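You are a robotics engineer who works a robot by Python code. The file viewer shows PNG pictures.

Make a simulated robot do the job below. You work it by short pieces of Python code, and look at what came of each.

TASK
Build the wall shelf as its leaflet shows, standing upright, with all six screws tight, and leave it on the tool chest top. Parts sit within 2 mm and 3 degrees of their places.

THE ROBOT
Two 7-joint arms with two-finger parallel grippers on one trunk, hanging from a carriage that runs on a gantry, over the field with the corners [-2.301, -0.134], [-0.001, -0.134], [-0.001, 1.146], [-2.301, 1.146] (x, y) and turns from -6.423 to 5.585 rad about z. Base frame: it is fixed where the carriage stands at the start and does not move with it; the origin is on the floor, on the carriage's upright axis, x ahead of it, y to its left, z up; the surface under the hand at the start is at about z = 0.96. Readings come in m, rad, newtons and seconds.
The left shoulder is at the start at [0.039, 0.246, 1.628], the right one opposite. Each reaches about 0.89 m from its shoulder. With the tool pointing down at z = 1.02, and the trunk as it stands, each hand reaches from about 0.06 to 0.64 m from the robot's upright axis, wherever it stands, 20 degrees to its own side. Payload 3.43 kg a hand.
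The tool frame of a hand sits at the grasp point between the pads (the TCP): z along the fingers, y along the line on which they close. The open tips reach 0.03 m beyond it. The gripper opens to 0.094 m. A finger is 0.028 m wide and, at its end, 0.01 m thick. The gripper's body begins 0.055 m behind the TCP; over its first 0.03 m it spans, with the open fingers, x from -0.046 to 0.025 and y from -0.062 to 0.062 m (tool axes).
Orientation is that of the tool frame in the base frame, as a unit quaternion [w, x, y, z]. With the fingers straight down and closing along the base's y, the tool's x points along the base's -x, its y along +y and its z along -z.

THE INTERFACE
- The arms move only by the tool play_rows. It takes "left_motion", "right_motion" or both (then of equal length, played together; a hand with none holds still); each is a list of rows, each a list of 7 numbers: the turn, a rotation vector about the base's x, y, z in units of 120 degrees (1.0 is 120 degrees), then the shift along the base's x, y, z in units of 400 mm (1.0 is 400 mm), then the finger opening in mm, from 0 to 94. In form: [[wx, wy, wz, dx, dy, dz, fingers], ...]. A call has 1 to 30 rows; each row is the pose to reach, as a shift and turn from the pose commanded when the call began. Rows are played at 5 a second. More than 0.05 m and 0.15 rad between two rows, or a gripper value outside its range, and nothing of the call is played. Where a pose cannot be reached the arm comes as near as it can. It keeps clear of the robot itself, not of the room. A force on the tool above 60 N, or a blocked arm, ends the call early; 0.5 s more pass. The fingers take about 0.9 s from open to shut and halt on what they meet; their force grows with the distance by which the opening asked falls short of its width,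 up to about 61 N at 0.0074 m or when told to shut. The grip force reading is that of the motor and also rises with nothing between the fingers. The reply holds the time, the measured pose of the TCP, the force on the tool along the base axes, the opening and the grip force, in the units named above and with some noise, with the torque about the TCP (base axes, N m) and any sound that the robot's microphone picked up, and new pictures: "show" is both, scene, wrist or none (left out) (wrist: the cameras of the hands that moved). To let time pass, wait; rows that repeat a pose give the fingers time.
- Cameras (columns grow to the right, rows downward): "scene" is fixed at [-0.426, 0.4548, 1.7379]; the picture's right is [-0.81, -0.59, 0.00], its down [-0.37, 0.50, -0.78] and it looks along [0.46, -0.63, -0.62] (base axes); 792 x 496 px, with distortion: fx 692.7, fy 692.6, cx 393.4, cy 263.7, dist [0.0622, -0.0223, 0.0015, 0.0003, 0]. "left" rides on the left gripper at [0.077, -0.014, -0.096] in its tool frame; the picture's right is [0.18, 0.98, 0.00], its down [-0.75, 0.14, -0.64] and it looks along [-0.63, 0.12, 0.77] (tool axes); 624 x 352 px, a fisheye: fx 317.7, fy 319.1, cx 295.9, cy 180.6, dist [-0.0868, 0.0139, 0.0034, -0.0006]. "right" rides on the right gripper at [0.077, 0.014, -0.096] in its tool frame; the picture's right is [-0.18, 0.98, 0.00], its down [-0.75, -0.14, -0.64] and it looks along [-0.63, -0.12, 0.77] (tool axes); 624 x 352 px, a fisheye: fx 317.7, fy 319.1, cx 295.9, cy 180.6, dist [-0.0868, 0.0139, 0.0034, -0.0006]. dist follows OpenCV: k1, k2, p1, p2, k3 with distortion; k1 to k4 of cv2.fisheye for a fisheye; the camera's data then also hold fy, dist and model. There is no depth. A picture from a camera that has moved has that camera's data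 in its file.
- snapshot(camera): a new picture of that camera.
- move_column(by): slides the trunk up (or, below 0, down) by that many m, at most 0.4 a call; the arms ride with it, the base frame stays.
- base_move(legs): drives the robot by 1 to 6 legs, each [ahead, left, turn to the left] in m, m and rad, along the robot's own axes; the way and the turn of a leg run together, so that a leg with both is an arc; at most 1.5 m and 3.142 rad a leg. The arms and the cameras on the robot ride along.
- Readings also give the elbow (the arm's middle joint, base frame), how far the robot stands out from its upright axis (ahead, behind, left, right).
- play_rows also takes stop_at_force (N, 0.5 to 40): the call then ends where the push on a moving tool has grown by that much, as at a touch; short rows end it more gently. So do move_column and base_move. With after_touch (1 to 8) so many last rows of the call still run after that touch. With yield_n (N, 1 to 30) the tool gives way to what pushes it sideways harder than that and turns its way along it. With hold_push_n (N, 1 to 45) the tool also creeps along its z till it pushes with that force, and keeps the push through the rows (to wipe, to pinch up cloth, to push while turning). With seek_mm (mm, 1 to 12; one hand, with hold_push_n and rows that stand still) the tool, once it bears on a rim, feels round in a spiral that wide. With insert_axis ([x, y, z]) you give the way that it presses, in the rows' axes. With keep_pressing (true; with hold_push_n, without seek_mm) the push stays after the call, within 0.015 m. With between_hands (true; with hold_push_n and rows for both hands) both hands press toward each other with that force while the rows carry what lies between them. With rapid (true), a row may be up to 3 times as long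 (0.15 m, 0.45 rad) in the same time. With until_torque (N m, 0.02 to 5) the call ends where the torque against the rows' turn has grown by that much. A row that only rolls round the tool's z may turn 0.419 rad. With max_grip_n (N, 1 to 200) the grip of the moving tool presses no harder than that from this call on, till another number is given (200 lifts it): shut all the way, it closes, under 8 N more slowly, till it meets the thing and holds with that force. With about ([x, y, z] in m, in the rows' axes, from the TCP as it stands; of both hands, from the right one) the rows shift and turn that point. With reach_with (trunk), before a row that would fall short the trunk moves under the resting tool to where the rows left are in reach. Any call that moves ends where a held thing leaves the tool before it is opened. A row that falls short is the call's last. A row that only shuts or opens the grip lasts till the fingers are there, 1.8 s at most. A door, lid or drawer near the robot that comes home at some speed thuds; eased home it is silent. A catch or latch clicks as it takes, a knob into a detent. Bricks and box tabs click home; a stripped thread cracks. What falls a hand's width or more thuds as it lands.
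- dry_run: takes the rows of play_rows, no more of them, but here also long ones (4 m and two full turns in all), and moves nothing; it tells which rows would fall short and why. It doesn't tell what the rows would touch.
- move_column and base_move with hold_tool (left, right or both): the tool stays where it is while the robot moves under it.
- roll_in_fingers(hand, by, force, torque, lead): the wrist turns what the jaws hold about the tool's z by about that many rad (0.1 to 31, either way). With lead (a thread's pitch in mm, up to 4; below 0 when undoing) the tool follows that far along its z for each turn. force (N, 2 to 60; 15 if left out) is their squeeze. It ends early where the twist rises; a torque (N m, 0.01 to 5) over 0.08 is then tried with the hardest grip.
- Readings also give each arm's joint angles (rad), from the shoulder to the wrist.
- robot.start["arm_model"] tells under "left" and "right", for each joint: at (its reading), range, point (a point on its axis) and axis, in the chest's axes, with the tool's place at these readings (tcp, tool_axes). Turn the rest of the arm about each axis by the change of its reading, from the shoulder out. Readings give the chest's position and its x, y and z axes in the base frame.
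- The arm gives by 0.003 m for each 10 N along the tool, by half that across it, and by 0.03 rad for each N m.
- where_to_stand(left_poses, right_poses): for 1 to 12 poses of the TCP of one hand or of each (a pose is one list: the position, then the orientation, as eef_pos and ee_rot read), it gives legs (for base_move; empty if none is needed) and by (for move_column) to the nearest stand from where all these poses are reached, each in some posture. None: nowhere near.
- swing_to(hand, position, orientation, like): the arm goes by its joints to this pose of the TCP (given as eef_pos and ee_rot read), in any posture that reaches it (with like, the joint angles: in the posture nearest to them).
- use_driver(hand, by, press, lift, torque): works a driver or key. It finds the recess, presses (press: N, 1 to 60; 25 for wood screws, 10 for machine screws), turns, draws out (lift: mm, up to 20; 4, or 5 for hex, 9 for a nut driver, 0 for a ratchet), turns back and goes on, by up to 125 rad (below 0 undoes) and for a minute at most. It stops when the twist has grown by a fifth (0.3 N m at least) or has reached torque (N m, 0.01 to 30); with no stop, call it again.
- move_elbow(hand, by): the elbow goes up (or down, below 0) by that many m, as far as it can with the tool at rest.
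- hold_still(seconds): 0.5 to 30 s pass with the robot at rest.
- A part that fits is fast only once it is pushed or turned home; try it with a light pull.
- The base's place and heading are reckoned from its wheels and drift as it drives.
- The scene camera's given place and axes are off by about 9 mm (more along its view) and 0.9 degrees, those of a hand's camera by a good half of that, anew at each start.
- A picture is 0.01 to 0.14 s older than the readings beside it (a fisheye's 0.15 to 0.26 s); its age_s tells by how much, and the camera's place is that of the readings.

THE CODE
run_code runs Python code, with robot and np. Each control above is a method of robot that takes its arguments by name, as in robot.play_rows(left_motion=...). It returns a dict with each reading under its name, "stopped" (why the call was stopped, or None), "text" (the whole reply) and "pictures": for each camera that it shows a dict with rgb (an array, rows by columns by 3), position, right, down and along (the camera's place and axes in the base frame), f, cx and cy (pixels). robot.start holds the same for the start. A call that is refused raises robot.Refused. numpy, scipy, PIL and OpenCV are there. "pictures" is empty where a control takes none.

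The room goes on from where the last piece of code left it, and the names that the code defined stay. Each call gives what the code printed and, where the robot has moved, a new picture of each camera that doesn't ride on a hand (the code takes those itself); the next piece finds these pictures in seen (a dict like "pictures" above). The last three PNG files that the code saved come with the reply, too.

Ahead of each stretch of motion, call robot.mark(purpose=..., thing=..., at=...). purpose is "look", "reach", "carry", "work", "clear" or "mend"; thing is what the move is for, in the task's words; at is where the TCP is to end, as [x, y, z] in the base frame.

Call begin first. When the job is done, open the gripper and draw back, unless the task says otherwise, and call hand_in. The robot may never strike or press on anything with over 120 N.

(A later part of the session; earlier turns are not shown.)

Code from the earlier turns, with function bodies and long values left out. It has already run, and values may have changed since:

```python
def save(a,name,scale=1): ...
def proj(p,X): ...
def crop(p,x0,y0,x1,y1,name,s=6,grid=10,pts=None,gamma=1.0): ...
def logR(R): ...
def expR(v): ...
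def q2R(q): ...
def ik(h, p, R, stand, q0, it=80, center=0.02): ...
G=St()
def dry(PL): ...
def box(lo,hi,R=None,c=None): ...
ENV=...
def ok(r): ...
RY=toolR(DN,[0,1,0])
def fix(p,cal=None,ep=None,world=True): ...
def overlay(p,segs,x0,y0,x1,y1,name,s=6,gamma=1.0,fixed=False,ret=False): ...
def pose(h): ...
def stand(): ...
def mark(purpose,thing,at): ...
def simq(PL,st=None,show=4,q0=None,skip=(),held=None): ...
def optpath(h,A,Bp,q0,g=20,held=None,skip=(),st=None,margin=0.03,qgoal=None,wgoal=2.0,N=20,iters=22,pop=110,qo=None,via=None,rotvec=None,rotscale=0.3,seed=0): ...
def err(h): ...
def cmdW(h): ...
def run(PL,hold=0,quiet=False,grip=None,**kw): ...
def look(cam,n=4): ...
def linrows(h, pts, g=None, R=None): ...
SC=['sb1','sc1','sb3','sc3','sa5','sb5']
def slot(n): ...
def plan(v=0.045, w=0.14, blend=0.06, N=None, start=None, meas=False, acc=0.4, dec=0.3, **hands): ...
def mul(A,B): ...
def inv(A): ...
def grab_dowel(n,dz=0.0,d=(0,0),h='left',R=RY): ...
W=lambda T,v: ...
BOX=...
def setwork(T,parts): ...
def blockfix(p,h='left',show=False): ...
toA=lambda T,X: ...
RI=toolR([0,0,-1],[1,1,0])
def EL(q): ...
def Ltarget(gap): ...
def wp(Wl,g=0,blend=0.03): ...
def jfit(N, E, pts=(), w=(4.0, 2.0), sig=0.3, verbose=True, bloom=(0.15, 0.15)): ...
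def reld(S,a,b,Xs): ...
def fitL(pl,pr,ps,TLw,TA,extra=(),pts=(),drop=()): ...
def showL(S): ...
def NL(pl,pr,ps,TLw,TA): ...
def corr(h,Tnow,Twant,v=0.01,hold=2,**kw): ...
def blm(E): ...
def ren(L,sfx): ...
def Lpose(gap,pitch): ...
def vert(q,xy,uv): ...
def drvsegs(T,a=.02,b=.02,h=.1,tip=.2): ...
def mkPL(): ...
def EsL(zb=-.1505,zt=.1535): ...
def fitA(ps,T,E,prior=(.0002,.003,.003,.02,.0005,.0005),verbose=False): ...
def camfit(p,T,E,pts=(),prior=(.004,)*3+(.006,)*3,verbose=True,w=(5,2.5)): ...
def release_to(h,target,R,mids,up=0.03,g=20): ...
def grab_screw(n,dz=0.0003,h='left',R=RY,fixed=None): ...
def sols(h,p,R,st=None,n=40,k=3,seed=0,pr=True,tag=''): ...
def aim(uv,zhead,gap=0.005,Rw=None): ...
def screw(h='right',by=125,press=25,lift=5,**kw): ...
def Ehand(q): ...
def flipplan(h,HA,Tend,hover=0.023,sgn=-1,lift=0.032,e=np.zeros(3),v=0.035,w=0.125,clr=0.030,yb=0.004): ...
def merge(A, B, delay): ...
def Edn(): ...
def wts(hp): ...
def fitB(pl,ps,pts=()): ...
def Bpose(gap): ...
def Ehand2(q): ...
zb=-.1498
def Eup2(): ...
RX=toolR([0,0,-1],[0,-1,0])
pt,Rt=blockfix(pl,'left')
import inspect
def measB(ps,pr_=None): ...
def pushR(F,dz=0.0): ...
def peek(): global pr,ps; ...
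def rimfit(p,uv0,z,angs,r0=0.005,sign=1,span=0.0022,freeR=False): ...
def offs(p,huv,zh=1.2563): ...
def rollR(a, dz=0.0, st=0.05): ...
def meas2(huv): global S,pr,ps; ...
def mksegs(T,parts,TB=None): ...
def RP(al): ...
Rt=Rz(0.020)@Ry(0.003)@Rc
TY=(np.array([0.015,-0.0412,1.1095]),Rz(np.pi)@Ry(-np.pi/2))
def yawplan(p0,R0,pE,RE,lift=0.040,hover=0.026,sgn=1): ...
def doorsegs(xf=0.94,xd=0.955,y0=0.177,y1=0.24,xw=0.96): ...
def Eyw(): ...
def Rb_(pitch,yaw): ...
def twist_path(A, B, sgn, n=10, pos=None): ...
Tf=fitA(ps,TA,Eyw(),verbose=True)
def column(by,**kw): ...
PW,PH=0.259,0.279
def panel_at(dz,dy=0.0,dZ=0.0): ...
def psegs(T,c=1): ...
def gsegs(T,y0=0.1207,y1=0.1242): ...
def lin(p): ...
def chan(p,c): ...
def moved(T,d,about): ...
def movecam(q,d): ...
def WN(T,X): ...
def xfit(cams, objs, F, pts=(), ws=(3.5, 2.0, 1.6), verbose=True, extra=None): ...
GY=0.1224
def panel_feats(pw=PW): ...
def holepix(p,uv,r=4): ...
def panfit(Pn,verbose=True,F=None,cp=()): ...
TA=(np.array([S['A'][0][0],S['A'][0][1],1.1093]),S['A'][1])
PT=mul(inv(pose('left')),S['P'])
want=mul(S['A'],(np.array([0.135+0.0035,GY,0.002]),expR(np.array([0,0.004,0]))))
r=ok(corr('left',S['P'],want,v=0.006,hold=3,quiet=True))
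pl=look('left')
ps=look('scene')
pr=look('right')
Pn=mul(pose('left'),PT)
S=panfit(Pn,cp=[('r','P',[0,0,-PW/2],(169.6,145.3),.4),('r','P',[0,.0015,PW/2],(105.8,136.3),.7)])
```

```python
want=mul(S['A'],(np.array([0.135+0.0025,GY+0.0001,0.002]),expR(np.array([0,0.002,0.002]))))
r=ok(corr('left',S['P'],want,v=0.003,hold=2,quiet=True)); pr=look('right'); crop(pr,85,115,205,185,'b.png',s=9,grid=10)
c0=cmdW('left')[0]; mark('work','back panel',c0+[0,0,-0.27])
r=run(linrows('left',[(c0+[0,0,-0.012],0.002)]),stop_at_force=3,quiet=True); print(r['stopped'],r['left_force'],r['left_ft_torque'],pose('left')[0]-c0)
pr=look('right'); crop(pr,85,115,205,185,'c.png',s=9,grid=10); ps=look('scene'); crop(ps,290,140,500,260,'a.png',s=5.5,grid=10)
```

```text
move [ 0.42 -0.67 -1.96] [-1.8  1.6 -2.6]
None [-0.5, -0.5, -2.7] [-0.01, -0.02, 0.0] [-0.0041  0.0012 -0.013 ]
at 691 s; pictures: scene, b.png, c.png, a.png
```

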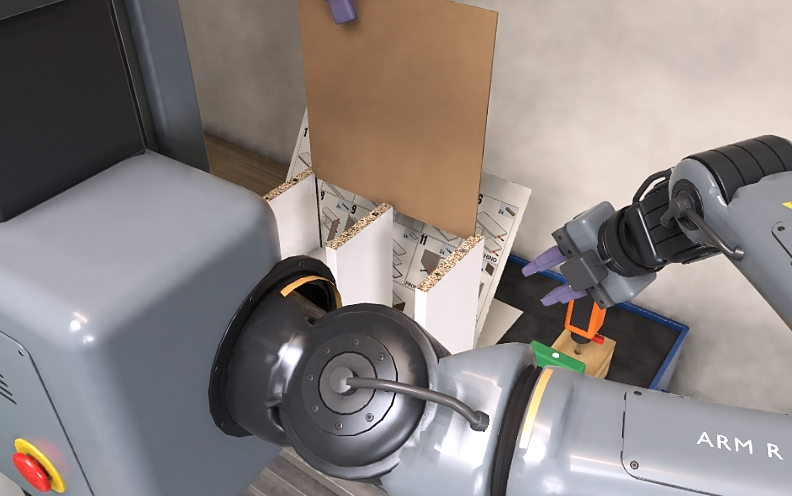

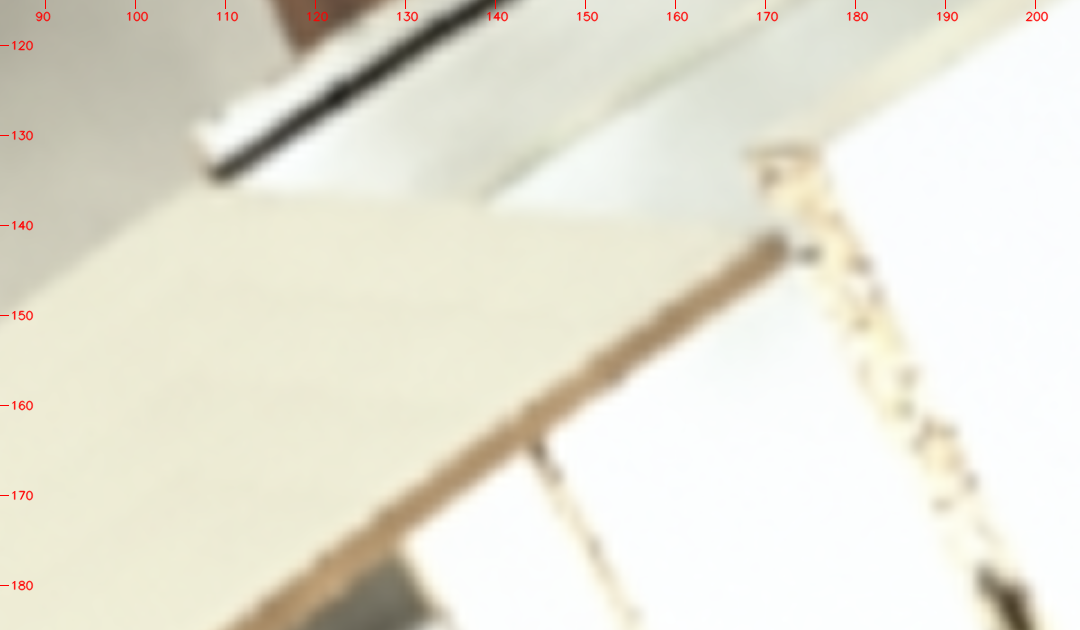

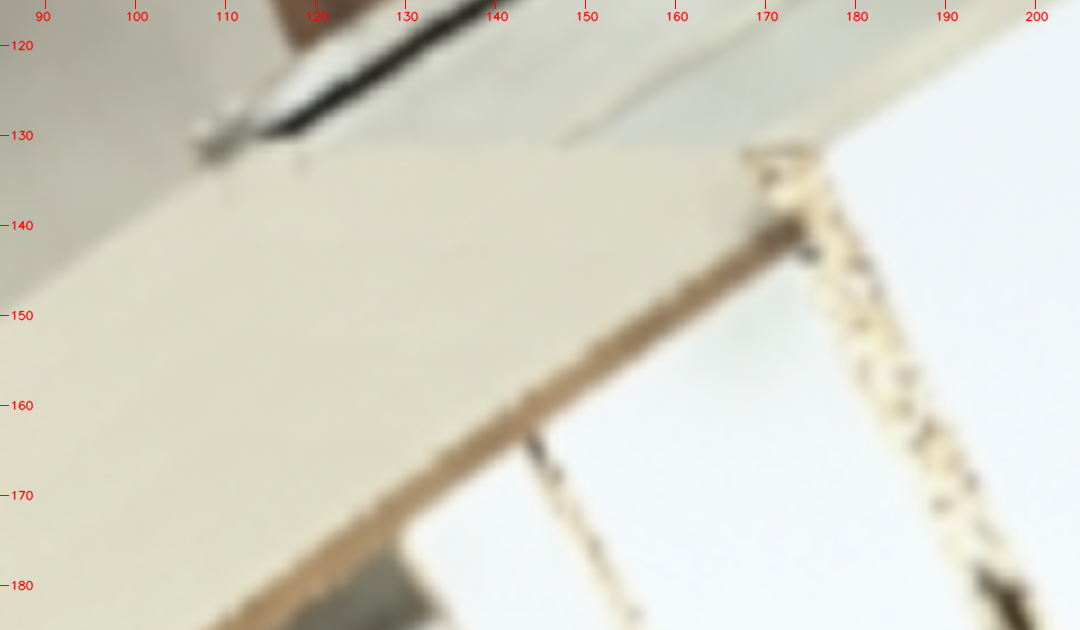

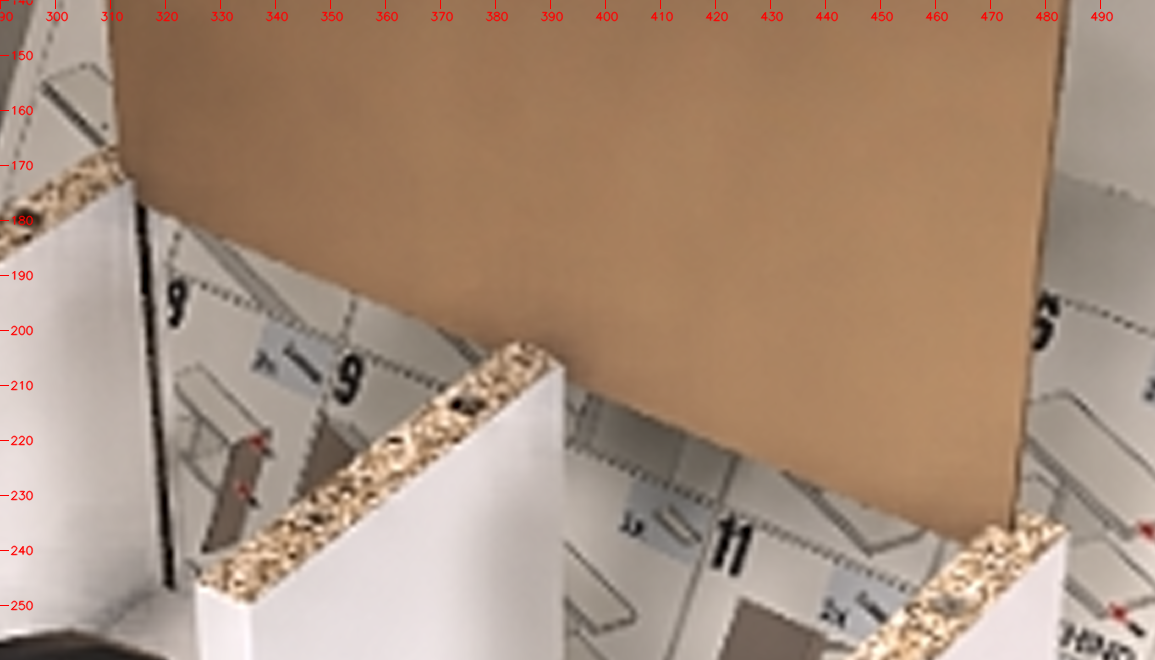

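```python
Pn=mul(pose('left'),PT); depth=0.135-toA(TA,Pn[0]).ravel()[0]; print('depth',depth)
c0=cmdW('left')[0]; rem=0.275-depth
PLt=linrows('left',[(c0+[0,0,-rem],0.03)]); simq(PLt,show=3,held={'left':None})
r=run(linrows('left',[(c0+[0,0,-0.125],0.005)]),stop_at_force=8,quiet=True); print(r['stopped'],r['left_force'],r['left_ft_torque'],pose('left')[0]-c0,err('left'))
```

```text
depth 0.010587440837298318
left
  2 [ 0.085 -0.161  1.409] e0.000 mg0.51 [ 2.46  0.62 -1.98  1.89 -0.9   0.83  1.53] el[0.43 0.06 1.62] w_T 0.141 oth0.29 cg0.168 
  5 [ 0.085 -0.161  1.321] e0.000 mg0.50 [ 2.33  0.65 -2.03  2.01 -0.81  0.63  1.53] el[0.44 0.03 1.59] w_M 0.064 oth0.27 cg0.174 
  8 [ 0.085 -0.161  1.233] e0.000 mg0.46 [ 2.18  0.64 -2.11  2.05 -0.73  0.43  1.48] el[0.44 0.01 1.55] w_T 0.025 oth0.26 cg0.179 
None [0.4, 0.2, -2.2] [0.0, -0.14, -0.01] [-0.0051  0.0018 -0.1264] [-5.1  1.8 -1.4  0.9 -7.9  1.6]
at 696 s; pictures: scene
```

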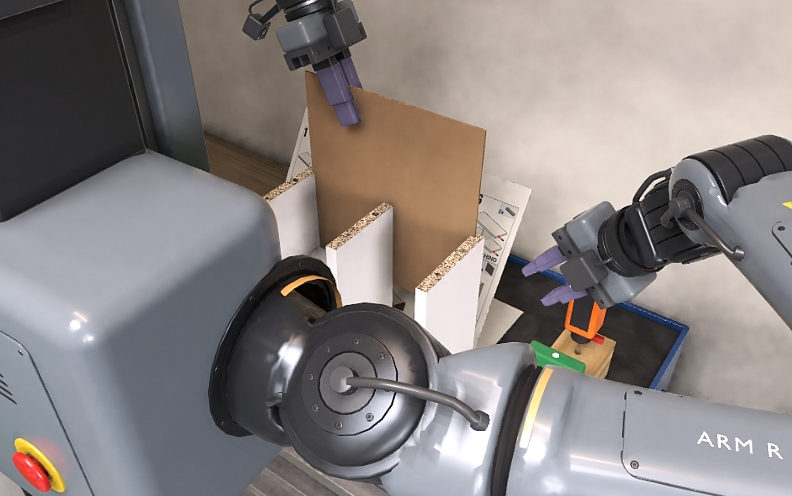

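```python
c1=cmdW('left')[0]; rem2=rem-0.125
r=run(linrows('left',[(c1+[0,0,-rem2+0.008],0.005),(c1+[0,0,-rem2-0.008],0.004)]),stop_at_force=12,quiet=True); print(r['stopped'],r['left_force'],r['left_ft_torque'])
Pn=mul(pose('left'),PT); print('bottom edge X_A',toA(TA,Pn[0]).ravel())
ps=look('scene'); pr=look('right'); pl=look('left'); overlay(ps,psegs(Pn)+mksegs(TA,'MTB'),280,130,510,280,'a.png',s=5); crop(pr,85,85,235,185,'b.png',s=7,grid=10)
```

```text
stopped in row 15 (left hand): the force on the tool changed by as much as was asked; the commanded pose now lies on the row's line, as far along as the tool got [1.4, -1.0, 0.3] [-0.02, -0.01, -0.01]
bottom edge X_A [-0.1409  0.1216  0.0003]
at 704 s; pictures: scene, a.png, b.png
```

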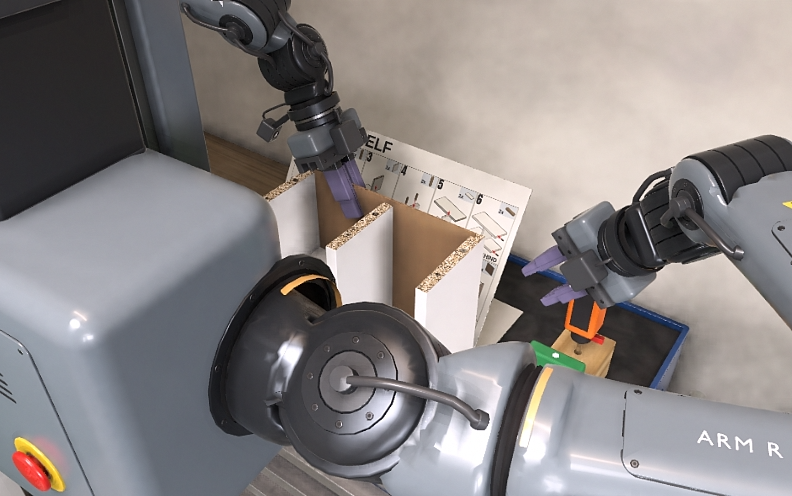

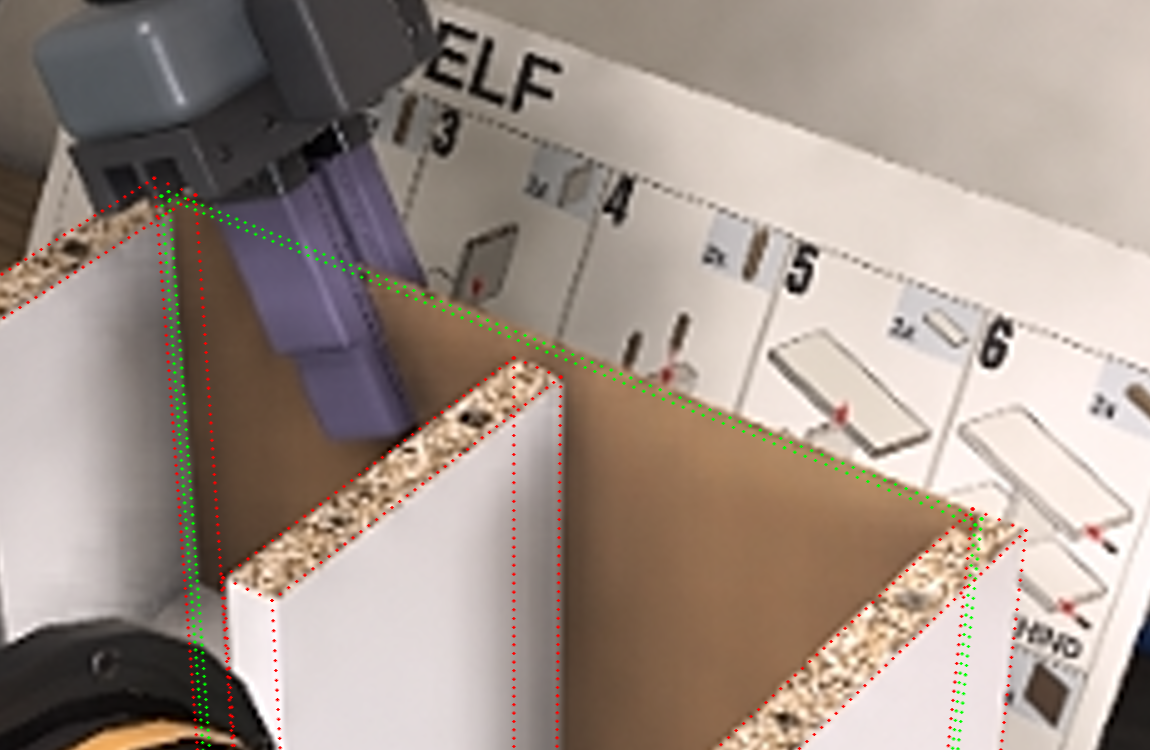

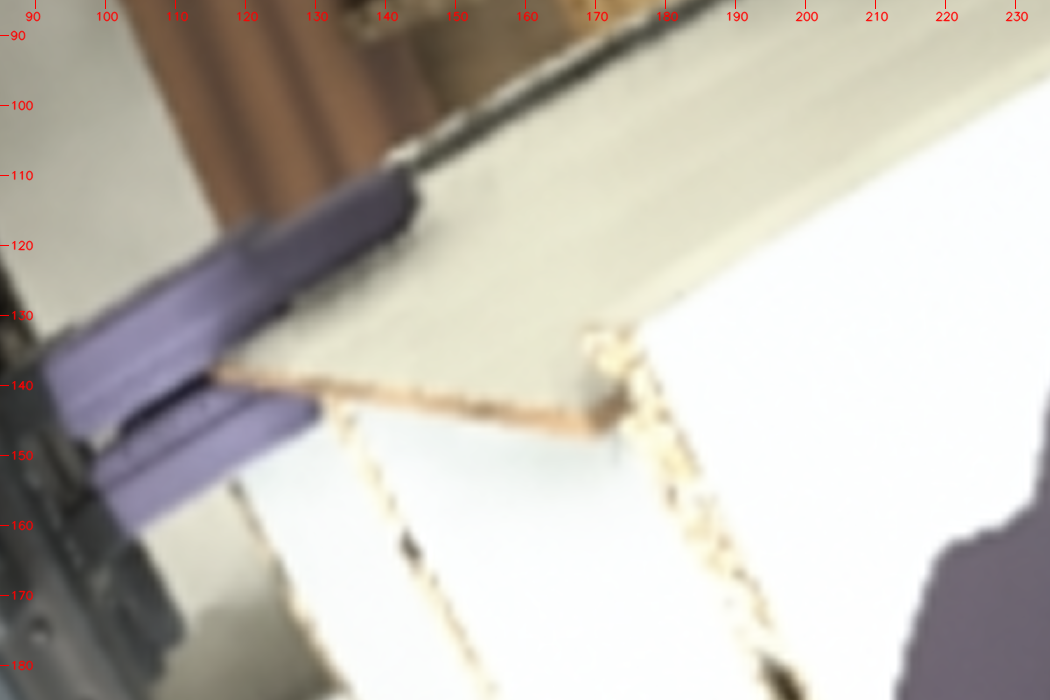

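```python
BOX['P']=([-0.1405,0.1209,-0.1275],[0.139,0.1239,0.1315]); setwork(TA,'MDTLBP')
HD={k:W(TA,[.135,.090,z]) for k,z in(('T',.134),('M',0),('B',-.13))}; print(HD,{n:slot(n) for n in('c2','a3','a4','c3','a5','b5')})
print(G.r['left_joint angles'])
for zt in (1.40,1.628):
    st=stand()[:3]+(zt,)
    for n in ('c2','a4'):
        for R_,t in((RI,'RI'),(RX,'RX')): sols('left',np.r_[slot(n)[:2],1.04],R_,st=st,n=14,k=1,tag='z%.2f %s %s'%(zt,n,t))
    for k in 'TMB':
        for R_,t in((RI,'RI'),(RX,'RX')): sols('left',HD[k]+[0,0,0.05],R_,st=st,n=14,k=1,tag='z%.2f %s %s'%(zt,k,t))
```

```text
{'T': array([ 0.1484, -0.1264,  1.2448]), 'M': array([ 0.0144, -0.1271,  1.2443]), 'B': array([-0.1156, -0.1278,  1.2438])} {'c2': array([ 0.4524, -0.1905,  1.0148]), 'a3': array([ 0.3925, -0.2202,  1.0146]), 'a4': array([ 0.3924, -0.2502,  1.0148]), 'c3': array([ 0.4523, -0.2204,  1.0149]), 'a5': array([ 0.3923, -0.2801,  1.0149]), 'b5': array([ 0.4223, -0.2802,  1.015 ])}
[2.173, 0.627, -2.114, 2.056, -0.717, 0.421, 1.496]
z1.40 c2 RI  mg0.02 [ 1.25  1.09 -1.39  1.52 -1.45 -0.14  1.14] el[0.54 0.08 1.35] 
z1.40 c2 RX  mg0.12 [-1.03  2.37  0.31  1.66 -0.69  0.31 -0.84] el[0.48 0.02 1.5 ] 
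z1.40 a4 RI  mg0.03 [ 1.92  0.67 -2.54  1.49 -0.85  0.33  1.54] el[ 0.45 -0.02  1.47] 
z1.40 a4 RX  mg0.32 [ 1.78  0.78 -2.25  1.45 -1.06  0.21 -0.95] el[ 0.48 -0.01  1.43] 
z1.40 T RI  mg0.36 [ 2.47  0.49 -2.13  2.1  -1.1   0.63  2.27] el[0.39 0.04 1.63] 
z1.40 T RX  mg0.00 [ 2.17  0.58 -1.76  2.06 -1.46  0.51 -0.16] el[ 0.41 -0.    1.56] 
z1.40 M RI  mg0.27 [ 2.29  0.18 -1.87  1.88 -1.19  0.62  2.45] el[ 0.29 -0.02  1.62] 
z1.40 M RX  mg0.18 [ 2.72 -0.05 -2.39  1.96 -0.36  0.81  0.41] el[0.21 0.08 1.7 ] 
z1.40 B RI  mg0.09 [ 2.15 -0.18 -1.71  1.47 -1.38  0.59  2.4 ] el[ 0.17 -0.04  1.58] 
z1.40 B RX  mg0.22 [ 2.26 -0.19 -1.83  1.52 -1.21  0.69  0.12] el[ 0.16 -0.02  1.6 ] 
z1.63 c2 RI  mg0.63 [ 1.09  0.77 -1.89  1.01 -0.83  0.03  1.05] el[0.47 0.02 1.5 ] 
z1.63 c2 RX  mg0.60 [ 1.05  0.78 -1.8   1.   -0.87 -0.01 -1.36] el[0.47 0.03 1.49] 
z1.63 a4 RI  mg0.60 [ 1.13  0.52 -1.97  0.78 -0.86  0.13  1.12] el[ 0.4  -0.03  1.49] 
z1.63 a4 RX  mg0.59 [ 1.12  0.52 -1.93  0.76 -0.88  0.11 -1.27] el[ 0.4  -0.02  1.48] 
z1.63 T RI  mg0.39 [ 1.88  0.46 -2.18  2.04 -1.04  0.04  2.24] el[ 0.39 -0.06  1.71] 
z1.63 T RX  mg0.00 [ 2.15  0.2  -2.57  2.08 -0.59  0.16  0.04] el[ 0.31 -0.05  1.79] 
z1.63 M RI  mg0.24 [ 1.69  0.15 -1.92  1.81 -1.22  0.04  2.38] el[ 0.28 -0.1   1.66] 
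z1.63 M RX  mg0.07 [ 1.55  0.19 -1.75  1.78 -1.39 -0.06 -0.03] el[ 0.29 -0.1   1.61] 
z1.63 B RI  mg0.07 [ 1.54 -0.2  -1.75  1.4  -1.39 -0.    2.33] el[ 0.16 -0.09  1.61] 
z1.63 B RX  mg0.18 [ 1.66 -0.22 -1.89  1.44 -1.25  0.13  0.04] el[ 0.16 -0.09  1.65]
at 704 s; pictures: none, as the robot has not moved
```

```python
for l in G.log:
    if 'left_eef_pos' in l and 225<l['time_s']<460:
        Rl=q2R(l['left_ee_rot'])
        if Rl[2,2]<-0.99 and l['left_opening']<0.0215: print(l['time_s'],l['left_eef_pos'],'yaw %.2f'%np.arctan2(Rl[1,0],Rl[0,0]),l['left_force'],l['left_opening'],(l['stopped'] or '')[:20],l.get('heard',''))
```

```text
234.3 [0.1145, -0.0841, 1.2692] yaw 0.80 [0.7, 0.6, 6.8] 0.0058  
236.8 [0.1143, -0.083, 1.2876] yaw 0.79 [0.2, -0.1, 0.3] 0.0001  
238.1 [0.1121, -0.0838, 1.2732] yaw 0.79 [-0.4, 5.9, 31.9] 0.0001  
239.4 [0.1129, -0.0841, 1.2675] yaw 0.79 [3.1, 5.0, 57.2] 0.0001  
243.0 [0.4236, -0.249, 1.0625] yaw 1.57 [-0.3, 0.2, 0.5] 0.02  
244.7 [0.4191, -0.2481, 1.0392] yaw 1.57 [0.1, -0.1, 0.4] 0.0058  
249.2 [-0.0224, -0.0849, 1.2838] yaw 0.80 [-0.5, 0.7, 0.4] 0.0058  
249.9 [-0.0175, -0.0843, 1.281] yaw 0.80 [-0.5, 0.7, 0.0] 0.0058  
250.6 [-0.0186, -0.0854, 1.2806] yaw 0.80 [0.1, -0.1, 0.4] 0.0058  
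252.8 [-0.0191, -0.0856, 1.2676] yaw 0.79 [-0.5, 0.0, -2.3] 0.0058 stopped in row 7 (le 
255.1 [-0.0213, -0.0861, 1.2855] yaw 0.79 [0.3, -0.4, 0.0] 0.0  
257.0 [-0.0222, -0.0847, 1.2675] yaw 0.79 [2.6, -0.2, 46.3] 0.0  
296.7 [0.4232, -0.1623, 1.0787] yaw 1.57 [-0.7, -0.3, 0.0] 0.0202  
298.7 [0.4195, -0.1604, 1.0367] yaw 1.57 [0.4, 0.4, 5.8] 0.0081  
302.2 [0.113, -0.1355, 1.322] yaw 0.79 [0.0, -0.4, 0.2] 0.0081  
303.2 [0.1137, -0.1388, 1.3099] yaw 0.79 [0.9, 1.2, 5.8] 0.0081  
305.4 [0.1127, -0.139, 1.297] yaw 0.79 [-0.3, -0.1, 0.0] 0.0089 stopped in row 8 (le 
309.4 [0.4532, -0.1582, 1.0708] yaw 1.57 [0.4, -0.4, -0.3] 0.0196  
311.5 [0.4467, -0.1576, 1.0376] yaw 1.58 [-0.4, 0.3, 0.2] 0.0087  
316.3 [-0.0173, -0.1399, 1.324] yaw 0.79 [-0.1, -0.4, -0.2] 0.0087  
318.8 [-0.0187, -0.1414, 1.2995] yaw 0.79 [0.2, -0.7, 0.3] 0.0087 stopped in row 9 (le 
427.9 [0.4196, -0.1899, 1.075] yaw -1.57 [0.9, 0.2, -0.2] 0.0203  
429.5 [0.4167, -0.1899, 1.0387] yaw -1.55 [0.3, -0.5, -0.2] 0.0059  
432.3 [0.2081, -0.0831, 1.0304] yaw -0.60 [-0.1, 1.2, -0.7] 0.0059  
434.6 [0.2099, -0.0817, 1.0142] yaw -0.60 [-1.1, 0.2, -0.9] 0.0059 stopped in row 8 (le 
436.0 [0.209, -0.0822, 1.0101] yaw -0.60 [0.2, 3.6, 16.4] 0.0059  
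437.4 [0.2088, -0.0817, 1.0339] yaw -0.60 [0.6, -0.6, 0.7] 0.0  
438.9 [0.211, -0.0838, 1.0244] yaw -0.61 [-2.8, -0.1, 31.5] 0.0  
447.9 [0.7387, -0.2191, 1.0475] yaw 1.57 [0.4, 0.7, -0.4] 0.0191  
449.1 [0.7363, -0.2196, 1.1114] yaw 1.57 [0.8, -0.6, -3.5] 0.0191  
451.1 [0.7375, 0.0333, 1.1105] yaw 1.57 [-0.6, -0.6, -3.0] 0.0191  
at 704 s; pictures: none, as the robot has not moved
```

```python
for zt in (1.402,1.46):
    st=stand()[:3]+(zt,)
    for n in ('c2','a3','a4'): sols('left',np.r_[slot(n)[:2],1.04],RY,st=st,n=40,k=2,tag='z%.2f %s'%(zt,n))
    for k in 'TMB': sols('left',HD[k]+[0,0,0.045],RI,st=st,n=40,k=2,tag='z%.2f %s'%(zt,k))
st=stand()
for al,y in((0.75,-0.19),(0.75,-0.15),(0.6,-0.15),(0.6,-0.17)):
    sols('left',[0.7935,y,1.065],RP(al),st=st,n=24,k=2,tag='R al%.2f y%.2f'%(al,y))
```

```text
z1.40 c2  mg0.27 [ 1.85  1.   -2.3   1.6  -1.08  0.13  2.09] el[0.53 0.05 1.44] | mg0.16 [ 1.49  1.09 -1.76  1.55 -1.31 -0.03  1.98] el[0.54 0.07 1.38] 
z1.40 a3  mg0.37 [ 1.77  0.87 -2.19  1.57 -1.1   0.13  2.21] el[0.5  0.02 1.43] | mg0.04 [ 1.34  0.94 -1.52  1.49 -1.43 -0.13  2.06] el[0.51 0.04 1.35] 
z1.40 a4  mg0.36 [ 1.74  0.79 -2.17  1.43 -1.1   0.18  2.17] el[ 0.48 -0.    1.43] | mg0.05 [ 1.37  0.86 -1.54  1.35 -1.42 -0.1   2.  ] el[0.49 0.01 1.35] 
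z1.40 T  mg0.37 [ 2.45  0.49 -2.13  2.11 -1.1   0.61  2.28] el[0.39 0.04 1.63] 
z1.40 M  mg0.38 [ 2.34  0.16 -1.95  1.9  -1.08  0.64  2.49] el[ 0.28 -0.01  1.63] 
z1.40 B  mg0.21 [ 2.28 -0.19 -1.87  1.54 -1.14  0.71  2.51] el[ 0.16 -0.02  1.61] 
z1.46 c2  mg0.29 [ 1.69  0.96 -2.27  1.51 -0.97  0.1   2.08] el[0.52 0.04 1.46] | mg0.18 [ 1.19  1.04 -1.5   1.44 -1.29 -0.15  1.88] el[0.53 0.07 1.39] 
z1.46 a3  mg0.40 [ 1.62  0.84 -2.16  1.48 -1.02  0.08  2.18] el[0.49 0.01 1.45] | mg0.16 [ 1.24  0.9  -1.54  1.41 -1.31 -0.16  2.  ] el[0.5  0.03 1.38] 
z1.46 a4  mg0.42 [ 1.59  0.76 -2.14  1.34 -1.03  0.14  2.13] el[ 0.47 -0.01  1.45] | mg0.16 [ 1.28  0.82 -1.57  1.26 -1.3  -0.12  1.94] el[0.48 0.01 1.39] 
z1.46 T  mg0.38 [ 2.31  0.49 -2.14  2.14 -1.07  0.45  2.31] el[0.39 0.01 1.66] 
z1.46 M  mg0.43 [ 2.23  0.14 -2.    1.93 -1.04  0.5   2.52] el[ 0.28 -0.03  1.66] 
z1.46 B  mg0.20 [ 2.16 -0.2  -1.9   1.57 -1.11  0.58  2.55] el[ 0.16 -0.04  1.63] 
R al0.75 y-0.19  mg0.84 [ 0.87  1.4  -1.3   0.88 -0.37  0.53 -1.83] el[0.57 0.19 1.35] | mg0.75 [ 0.53  1.31 -0.64  0.79 -0.68  0.42 -2.16] el[0.57 0.18 1.32] 
R al0.75 y-0.15  mg0.99 [ 0.81  1.53 -1.38  1.03 -0.2   0.53 -1.71] el[0.58 0.22 1.37] | mg0.98 [ 0.29  1.51 -0.78  1.02 -0.29  0.52 -1.79] el[0.58 0.22 1.36] 
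R al0.60 y-0.15  mg0.99 [ 0.42  1.52 -1.13  1.03  0.13  0.54 -1.56] el[0.58 0.23 1.36] | mg0.88 [-0.27  1.45 -0.23  1.03 -0.12  0.54 -1.78] el[0.58 0.24 1.35] 
R al0.60 y-0.17  mg0.94 [ 0.43  1.47 -1.03  0.97 -0.    0.55 -1.65] el[0.58 0.22 1.35] | mg0.92 [ 0.02  1.39 -0.37  0.96 -0.29  0.53 -1.91] el[0.57 0.23 1.33]
at 704 s; pictures: none, as the robot has not moved
```

```python
G.held['left']=None; ENV['back']=box([0.84,-0.3,0.9],[0.86,-0.15,1.005])
p0,R0=cmdW('left'); A0=(p0-0.07*R0[:,2],R0); q0=ik('left',A0[0],A0[1],stand(),np.array(G.r['left_joint angles']),30,0.0)[0]
def hovB(n,z=1.072): return np.r_[slot(n)[:2],z]+[0.0,0,0]
Bp=(hovB('c2'),RY); sB=sols('left',*Bp,n=40)
Wl=optpath('left',A0,(Bp[0]+[0,0,0.03],RY),q0,g=20,via=[0.06,0.03,0.06],qgoal=sB[0][1],iters=22)
PL=plan(start={'left':(p0,R0,20.)},left=[(A0[0],R0,20,0.015,0.03)]+wp(Wl,20)+[(Bp[0],RY,20)]); PL={'left':((p0,R0,0.),[(p0,R0,20.)]+PL['left'][1])}
simq(PL,show=2); dry(PL)
```

```text
mg0.26 [ 1.94  1.02 -2.31  1.64 -1.14  0.16  2.1 ] el[0.53 0.06 1.45] | mg0.21 [-0.95  2.34  0.32  1.7  -0.77  0.33  2.28] el[0.49 0.04 1.52] | mg0.08 [ 1.56  1.1  -1.74  1.58 -1.39 -0.01  2.  ] el[0.54 0.08 1.39] 
opt cost 4.30 min clear 0.028 q end [ 2.06  1.   -2.39  1.67 -1.15  0.22  2.12]
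left
  1 [ 0.086 -0.161  1.242] e0.000 mg0.45 [ 2.2   0.64 -2.11  2.06 -0.73  0.45  1.49] el[0.44 0.01 1.56] w_P 0.005 oth0.26 cg0.178 
  3 [ 0.111 -0.161  1.291] e0.000 mg0.46 [ 2.3   0.72 -2.09  2.05 -0.79  0.57  1.48] el[0.46 0.04 1.57] w_P 0.009 oth0.29 cg0.176 
  5 [ 0.144 -0.168  1.309] e0.000 mg0.44 [ 2.31  0.88 -2.09  2.07 -0.78  0.58  1.6 ] el[0.5  0.07 1.55] w_P 0.026 oth0.32 cg0.174 
  7 [ 0.189 -0.169  1.303] e0.000 mg0.39 [ 2.31  1.07 -2.11  2.12 -0.79  0.53  1.73] el[0.53 0.11 1.51] w_T 0.031 oth0.36 cg0.173 
  9 [ 0.252 -0.16   1.261] e0.000 mg0.33 [ 2.32  1.26 -2.19  2.18 -0.87  0.39  1.78] el[0.56 0.15 1.47] w_T 0.057 oth0.38 cg0.175 
  11 [ 0.319 -0.158  1.212] e0.000 mg0.31 [ 2.32  1.34 -2.26  2.15 -1.    0.26  1.81] el[0.57 0.17 1.45] leaf 0.102 oth0.38 cg0.179 
  13 [ 0.376 -0.168  1.178] e0.000 mg0.25 [ 2.28  1.27 -2.31  2.03 -1.1   0.19  1.89] el[0.56 0.15 1.46] leaf 0.098 oth0.38 cg0.180 
  15 [ 0.42  -0.182  1.143] e0.000 mg0.21 [ 2.19  1.13 -2.36  1.85 -1.15  0.19  2.01] el[0.55 0.11 1.48] block 0.090 oth0.38 cg0.179 
  17 [ 0.451 -0.19   1.099] e0.000 mg0.17 [ 2.06  1.01 -2.39  1.67 -1.14  0.21  2.12] el[0.53 0.07 1.47] block 0.049 oth0.38 cg0.177 
  19 [ 0.452 -0.19   1.072] e0.000 mg0.16 [ 1.99  0.99 -2.4   1.65 -1.09  0.19  2.13] el[0.52 0.06 1.46] block 0.022 oth0.38 cg0.178 
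20 rows; dry: every row is in reach
at 704 s; pictures: scene
```

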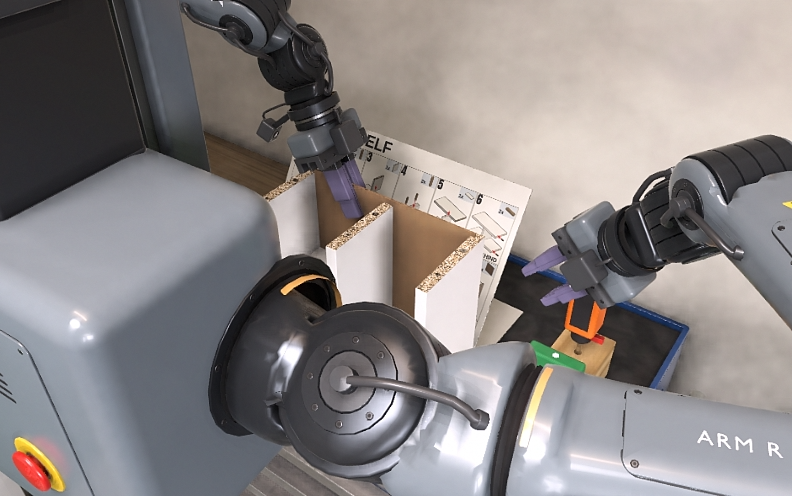

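```python
mark('reach','dowel',Bp[0])
r=ok(run(PL,hold=1)); pl=look('left'); ps=look('scene'); pt,Rt=blockfix(pl,'left'); print('true',pt,logR(Rt@RY.T)); save(pl['rgb'],'a.png',1.5)
Tf=fitA(ps,TA,[('s','A',[.04,.117,-.0075],[.12,.117,-.0075]),('s','A',[.02,.13,-.1375],[.12,.13,-.1375]),('s','A',[.135,.01,-.1375],[.135,.11,-.1375]),('s','A',[.135,.01,-.0075],[.135,.11,-.0075]),('s','A',[.135,.03,.1265],[.135,.115,.1265]),('s','A',[.09,0,-.1225],[.128,0,-.1225])],verbose=True); print(Tf[0],TA[0])
```

```text
t 708.5 stopped: None
  > left joints allow a turn about the tool's z of: [5.061, -0.873]
  > stops so far: 1
  left p [0.4525, -0.1903, 1.072] F [0.0, 0.6, -0.1] T [-0.01, -0.01, 0.0] open 0.0198 gf 0.0 q [1.861, 1.033, -2.197, 1.611, -1.199, 0.134, 2.068] el [0.5317, 0.0661, 1.4369]
  pose left [ 0.4521 -0.1918  1.0723] err [-0.4 -1.3  0.3  8.8 -2.4 -5.9]
Traceback (most recent call last):
  File "code398", line 2, in <module>
    r=ok(run(PL,hold=1)); pl=look('left'); ps=look('scene'); pt,Rt=blockfix(pl,'left'); print('true',pt,logR(Rt@RY.T)); save(pl['rgb'],'a.png',1.5)
                                                                   ~~~~~~~~^^^^^^^^^^^
TypeError: tuple indices must be integers or slices, not str
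at 708 s; pictures: scene
```

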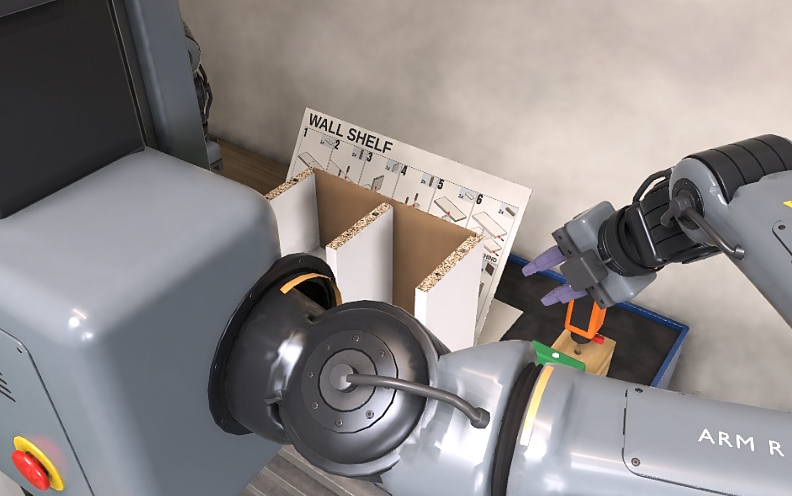

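```python
import dis
def names(c):
    o=set(c.co_names)
    for k in c.co_consts:
        if hasattr(k,'co_names'): o|=names(k)
    return o
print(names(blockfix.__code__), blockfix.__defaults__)
try: blockfix(pl,'left')
except Exception as e:
    import traceback; traceback.print_exc()
for n in names(blockfix.__code__):
    if n in globals() and not callable(globals()[n]) and n not in('np','G','cv2'): print(n,str(globals()[n])[:300])
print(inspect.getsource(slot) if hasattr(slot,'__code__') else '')
```

```text
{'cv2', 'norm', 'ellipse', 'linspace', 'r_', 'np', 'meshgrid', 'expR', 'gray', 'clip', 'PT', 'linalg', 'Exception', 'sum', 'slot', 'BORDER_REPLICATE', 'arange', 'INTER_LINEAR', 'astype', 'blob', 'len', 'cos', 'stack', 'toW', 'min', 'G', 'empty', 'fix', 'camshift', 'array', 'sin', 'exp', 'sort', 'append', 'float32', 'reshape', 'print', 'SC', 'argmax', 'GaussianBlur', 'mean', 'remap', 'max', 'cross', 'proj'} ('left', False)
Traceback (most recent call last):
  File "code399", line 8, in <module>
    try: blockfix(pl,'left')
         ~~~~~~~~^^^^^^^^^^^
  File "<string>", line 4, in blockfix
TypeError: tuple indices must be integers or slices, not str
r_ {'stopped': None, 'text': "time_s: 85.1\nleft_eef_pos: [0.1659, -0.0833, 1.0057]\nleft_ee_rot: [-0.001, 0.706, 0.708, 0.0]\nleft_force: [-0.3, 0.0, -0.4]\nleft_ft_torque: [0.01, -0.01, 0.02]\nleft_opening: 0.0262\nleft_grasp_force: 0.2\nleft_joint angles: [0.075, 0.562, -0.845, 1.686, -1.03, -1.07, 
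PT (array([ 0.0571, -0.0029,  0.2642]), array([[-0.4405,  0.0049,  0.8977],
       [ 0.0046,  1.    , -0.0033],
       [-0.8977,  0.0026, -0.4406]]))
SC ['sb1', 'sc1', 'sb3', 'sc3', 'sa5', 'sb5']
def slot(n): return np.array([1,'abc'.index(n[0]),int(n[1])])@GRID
at 708 s; pictures: none, as the robot has not moved
```

```python
PNT=PT
out=[]
for i in dis.get_instructions(blockfix):
    if i.positions.lineno and i.positions.lineno<=7 and i.opname not in('PUSH_NULL','CACHE','RESUME','PRECALL'): out.append('%d:%s'%(i.positions.lineno,i.argrepr or i.opname))
print(' '.join(out)[:3000]); print(G.empty)
```

```text
2:fix + NULL 2:p 2:CALL 2:q 2:gray + NULL 2:p 2:CALL 2:g 2:np 2:clip + NULL|self 2:p 2:'rgb' 2:BINARY_SUBSCR 2:0 2:255 2:CALL 2:astype + NULL|self 2:np 2:float32 2:CALL 2:a, a 2:(Ellipsis, 0) 2:BINARY_SUBSCR 2:a 2:(Ellipsis, 2) 2:BINARY_SUBSCR 2:- 2:a 2:(Ellipsis, 0) 2:BINARY_SUBSCR 2:a 2:(Ellipsis, 2) 2:BINARY_SUBSCR 2:+ 2:1 2:+ 2:/ 2:wood 3:cv2 3:GaussianBlur + NULL|self 3:g 3:(0, 0) 3:2.5 3:CALL 3:cv2 3:GaussianBlur + NULL|self 3:g 3:(0, 0) 3:10 3:CALL 3:/ 3:gs 3:cv2 3:GaussianBlur + NULL|self 3:wood 3:(0, 0) 3:2.0 3:CALL 3:sw 4:G 4:empty 4:GET_ITER 4:n 4:SWAP 4:BUILD_LIST 4:SWAP 4:GET_ITER 4:to L2 4:n 4:np 4:r_ 4:slot + NULL 4:n 4:CALL 4:None 4:2 4:BINARY_SLICE 4:1.006 4:BUILD_TUPLE 4:BINARY_SUBSCR 4:0 4:BUILD_TUPLE 4:LIST_APPEND 4:to L1 4:END_FOR 4:POP_TOP 4:SWAP 4:n 4:SC 4:GET_ITER 4:n 4:SWAP 4:BUILD_LIST 4:SWAP 4:GET_ITER 4:to L5 4:n, n 4:1 4:None 4:BINARY_SLICE 4:G 4:empty 4:CONTAINS_OP 4:to L4 4:to L3 4:PT 4:n 4:BINARY_SUBSCR 4:1 4:BUILD_TUPLE 4:LIST_APPEND 4:to L3 4:END_FOR 4:POP_TOP 4:SWAP 4:n 4:+ 4:C 5:C 5:GET_ITER 5:X 5:k 5:SWAP 5:BUILD_LIST 5:SWAP 5:GET_ITER 5:to L7 5:UNPACK_SEQUENCE 5:X, k 5:X, k 5:proj + NULL 5:q, X 5:CALL 5:0 5:BINARY_SUBSCR 5:1.4674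 5:np 5:linalg 5:norm + NULL|self 5:X, q 5:'position' 5:BINARY_SUBSCR 5:- 5:CALL 5:/ 5:BUILD_TUPLE 5:LIST_APPEND 5:to L6 5:END_FOR 5:POP_TOP 5:C 5:X 5:k 5:C 5:GET_ITER 5:c 5:SWAP 5:BUILD_LIST 5:SWAP 5:GET_ITER 5:to L15 5:c 5:14 5:c 5:2 5:BINARY_SUBSCR 5:0 5:BINARY_SUBSCR 5:SWAP 5:COPY 5:bool(<) 5:to L10 5:610 5:bool(<) 5:to L9 5:to L8 5:to L11 5:POP_TOP 5:to L8 5:14 5:c 5:2 5:BINARY_SUBSCR 5:1 5:BINARY_SUBSCR 5:SWAP 5:COPY 5:bool(<) 5:to L13 5:235 5:bool(<) 5:to L12 5:to L8 5:to L14 5:POP_TOP 5:to L8 5:c 5:LIST_APPEND 5:to L8 5:END_FOR 5:POP_TOP 5:C 5:c 6:<code object <lambda> at 0x7efeb63bc3d0, file "<string>", line 6> 6:MAKE_FUNCTION 6:sm 7:np 7:array + NULL|self 7:np 7:linspace + NULL|self 7:0 7:6.28 7:12 7:False 7:('endpoint',) 7:CALL_KW 7:GET_ITER 7:t 7:SWAP 7:BUILD_LIST 7:SWAP 7:GET_ITER 7:to L17 7:t 7:np 7:cos + NULL|self 7:t 7:CALL 7:np 7:sin + NULL|self 7:t 7:CALL 7:BUILD_LIST 7:LIST_APPEND 7:to L16 7:END_FOR 7:POP_TOP 7:SWAP 7:t 7:CALL 7:ring 4:SWAP 4:n 4:RERAISE 4:SWAP 4:n 4:RERAISE 5:SWAP 5:k 5:X 5:RERAISE 5:SWAP 5:c 5:RERAISE 7:SWAP 7:t 7:RERAISE
['b0', 'a0', 'a1', 'a2', 'c0', 'b4', 'b1', 'c1', 'b2', 'b3']
at 708 s; pictures: none, as the robot has not moved
```

```python
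PT={n:slot(n[1:]) for n in SC}; zt=0.153
import types
dep={}
for k,f in list(globals().items()):
    if isinstance(f,types.FunctionType) and f.__globals__ is globals():
        def gl(c):
            o={i.argval for i in dis.get_instructions(c) if i.opname=='LOAD_GLOBAL'}
            for x in c.co_consts:
                if hasattr(x,'co_names'): o|=gl(x)
            return o
        for n in gl(f.__code__):
            if n in globals() and not isinstance(globals()[n],(types.ModuleType,type)) and n not in('G','robot'):
                v=globals()[n]
                if not callable(v): dep.setdefault(n,[]).append(k)
print({n:(v[:4],type(globals()[n]).__name__) for n,v in dep.items()})
pt,Rt=blockfix(pl,'left'); print('true',pt,logR(Rt@RY.T)); save(pl['rgb'],'a.png',1.5); print(zb)
```

```text
{'MD': (['fk', 'ik', 'ikbest', 'swivels'], 'dict'), 'rng_': (['ikbest', 'swivels'], 'Generator'), 'EP': (['stand', 'drive', 'epT', 'fix'], 'dict'), 'MOUNT': (['tool_from_pic', 'handpts', 'camgap', 'mount'], 'dict'), 'ENV': (['simq', 'clear', 'simswing', 'evalB'], 'dict'), 'TRUNK': (['simswing', 'evalB', 'bestq'], 'tuple'), 'EPC': (['drive', 'epT'], 'dict'), 'PIC': (['ob', 'showobs', 'BA', 'addpic'], 'dict'), 'OBS': (['ob', 'showobs', 'BA', 'addpic'], 'dict'), 'CAL': (['mount', 'fix', 'BA'], 'dict'), 'L0': (['BA'], 'dict'), 'R0': (['BA'], 'ndarray'), 'LOOSE': (['BA'], 'dict'), 'DPS': (['BA'], 'ndarray'), 'EXTRA': (['BA'], 'list'), 'PT': (['BA', 'addpic', 'refit_grid', 'blocksegs'], 'dict'), 'BOLT': (['BA'], 'dict'), 'GRID': (['slot'], 'ndarray'), 'SC': (['refit_grid', 'blocksegs', 'blockfix'], 'list'), 'A_': (['refit_grid', 'Lpose', 'Bpose'], 'tuple'), 'DW': (['blocksegs'], 'list'), 'dB': (['divtool'], 'ndarray'), 'DinT': (['divtool', 'divmeas'], 'tuple'), 'dF': (['divtool'], 'ndarray'),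 't': (['divmeas'], 'str'), 'qR': (['divmeas'], 'ndarray'), 'R33': (['divmeas'], 'dict'), 'qL': (['divmeas'], 'ndarray'), 'L33': (['divmeas'], 'dict'), 'BOX': (['Aseg', 'Apts', 'setwork', 'fitL'], 'dict'), 'pl': (['dcheck', 'fitAleft', 'chk5', 'dsolve'], 'dict'), 'pr': (['dcheck', 'fit5', 'chk5', 'dsolve'], 'dict'), 'RY': (['to_block', 'RT', 'mkPL'], 'ndarray'), 'CH': (['fit5'], 'tuple'), 'ps': (['fit5', 'chk5', 'peek', 'meas2'], 'dict'), 'qs': (['vedge'], 'dict'), 'HT': (['chk5'], 'tuple'), 'Al': (['chk5', 'tz'], 'tuple'), 'TT': (['chk5'], 'tuple'), 'TA': (['chk5', 'Ltarget', 'fitB', 'measB'], 'tuple'), 'qr': (['chk5'], 'dict'), 'MAP': (['mgn'], 'dict'), 'E': (['tz'], 'list'), 'TAr': (['dsolve', 'endh'], 'tuple'), 'HL': (['Ltarget'], 'tuple'), 'c0': (['Lpose', 'Bpose'], 'ndarray'), 'Ln': (['Lpose'], 'tuple'), 'pa': (['mkPL'], 'ndarray'), 'pb': (['mkPL'], 'ndarray'), 'c': (['mkPL'], 'tuple'), 'Wp': (['mkPL'], 'list'), 'hv': (['mkPL'], 'ndarray'), 'RS': (['aim'], 'ndarray'), 'TIPxy': (['aim'], 'ndarray'), 'Xd0': (['flipplan'], 'ndarray'), 'zt': (['Edn'], 'float'), 'HBd': (['fitB'], 'tuple'), 'Bn': (['Bpose'], 'tuple'), 'zb': (['Eup2'], 'float'), 'tipv': (['rollR'], 'ndarray'), 'EB': (['measB', 'meas2'], 'list'), 'EA': (['measB', 'meas2'], 'list'), 'S': (['meas2'], 'dict'), 'XT': (['yawplan'], 'ndarray'), 'PBOX': (['psegs'], 'tuple'), 'GY': (['panel_feats', 'panfit'], 'float'), 'PW': (['panfit'], 'float')}
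6 marks [-5. -6.]
shift [ 4.82 -2.15  4.03 -0.08 -1.23 -6.29] sd [0.38 0.35 0.56 1.9  1.97 1.54] res [ 0.2 -0.5 -0.2 -0.2  0.3  0.2  0.4  0.7 -0.   0.3 -1.  -0.5]
true [ 0.4565 -0.194   1.0764] [ 0.0087 -0.0036 -0.0122]
-0.1498
at 708 s; pictures: a.png
```

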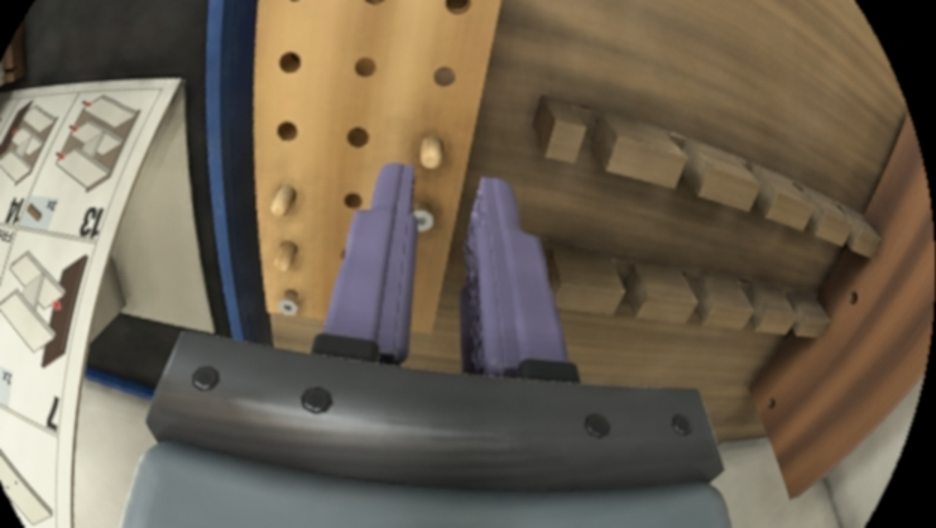

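```python
r=grab_dowel('c2'); pl=look('left'); crop(pl,255,70,345,160,'a.png',s=8,grid=10); print(pose('left')[0],cmdW('left')[0])
```

```text
6 marks [-5. -6.]
shift [ 4.82 -2.15  4.03 -0.09 -1.24 -6.33] sd [0.38 0.35 0.56 1.9  1.97 1.54] res [ 0.2 -0.5 -0.2 -0.2  0.3  0.2  0.4  0.7 -0.   0.3 -1.1 -0.5]
true [ 0.4565 -0.194   1.0764] [ 0.0087 -0.0036 -0.0122]
7 marks [-11.  -5.]
shift [ 6.31 -1.77  0.37  0.6  -1.92 -8.23] sd [0.29 0.28 0.35 1.92 1.95 1.47] res [ 0.1 -0.6 -0.3 -0.7  0.7  0.7  0.2  0.2  0.1  0.8 -0.3 -0.1 -0.8 -0.2]
gripped 0.0059 true [ 0.453  -0.1902  1.0364] [ 0.0007 -0.0023  0.0018] dowel tip in tool [-0.0002 -0.0007  0.0467] F [-0.7, 1.7, 5.1]
[ 0.4472 -0.1884  1.036 ] [ 0.453  -0.1902  1.0364]
at 710 s; pictures: scene, a.png
```

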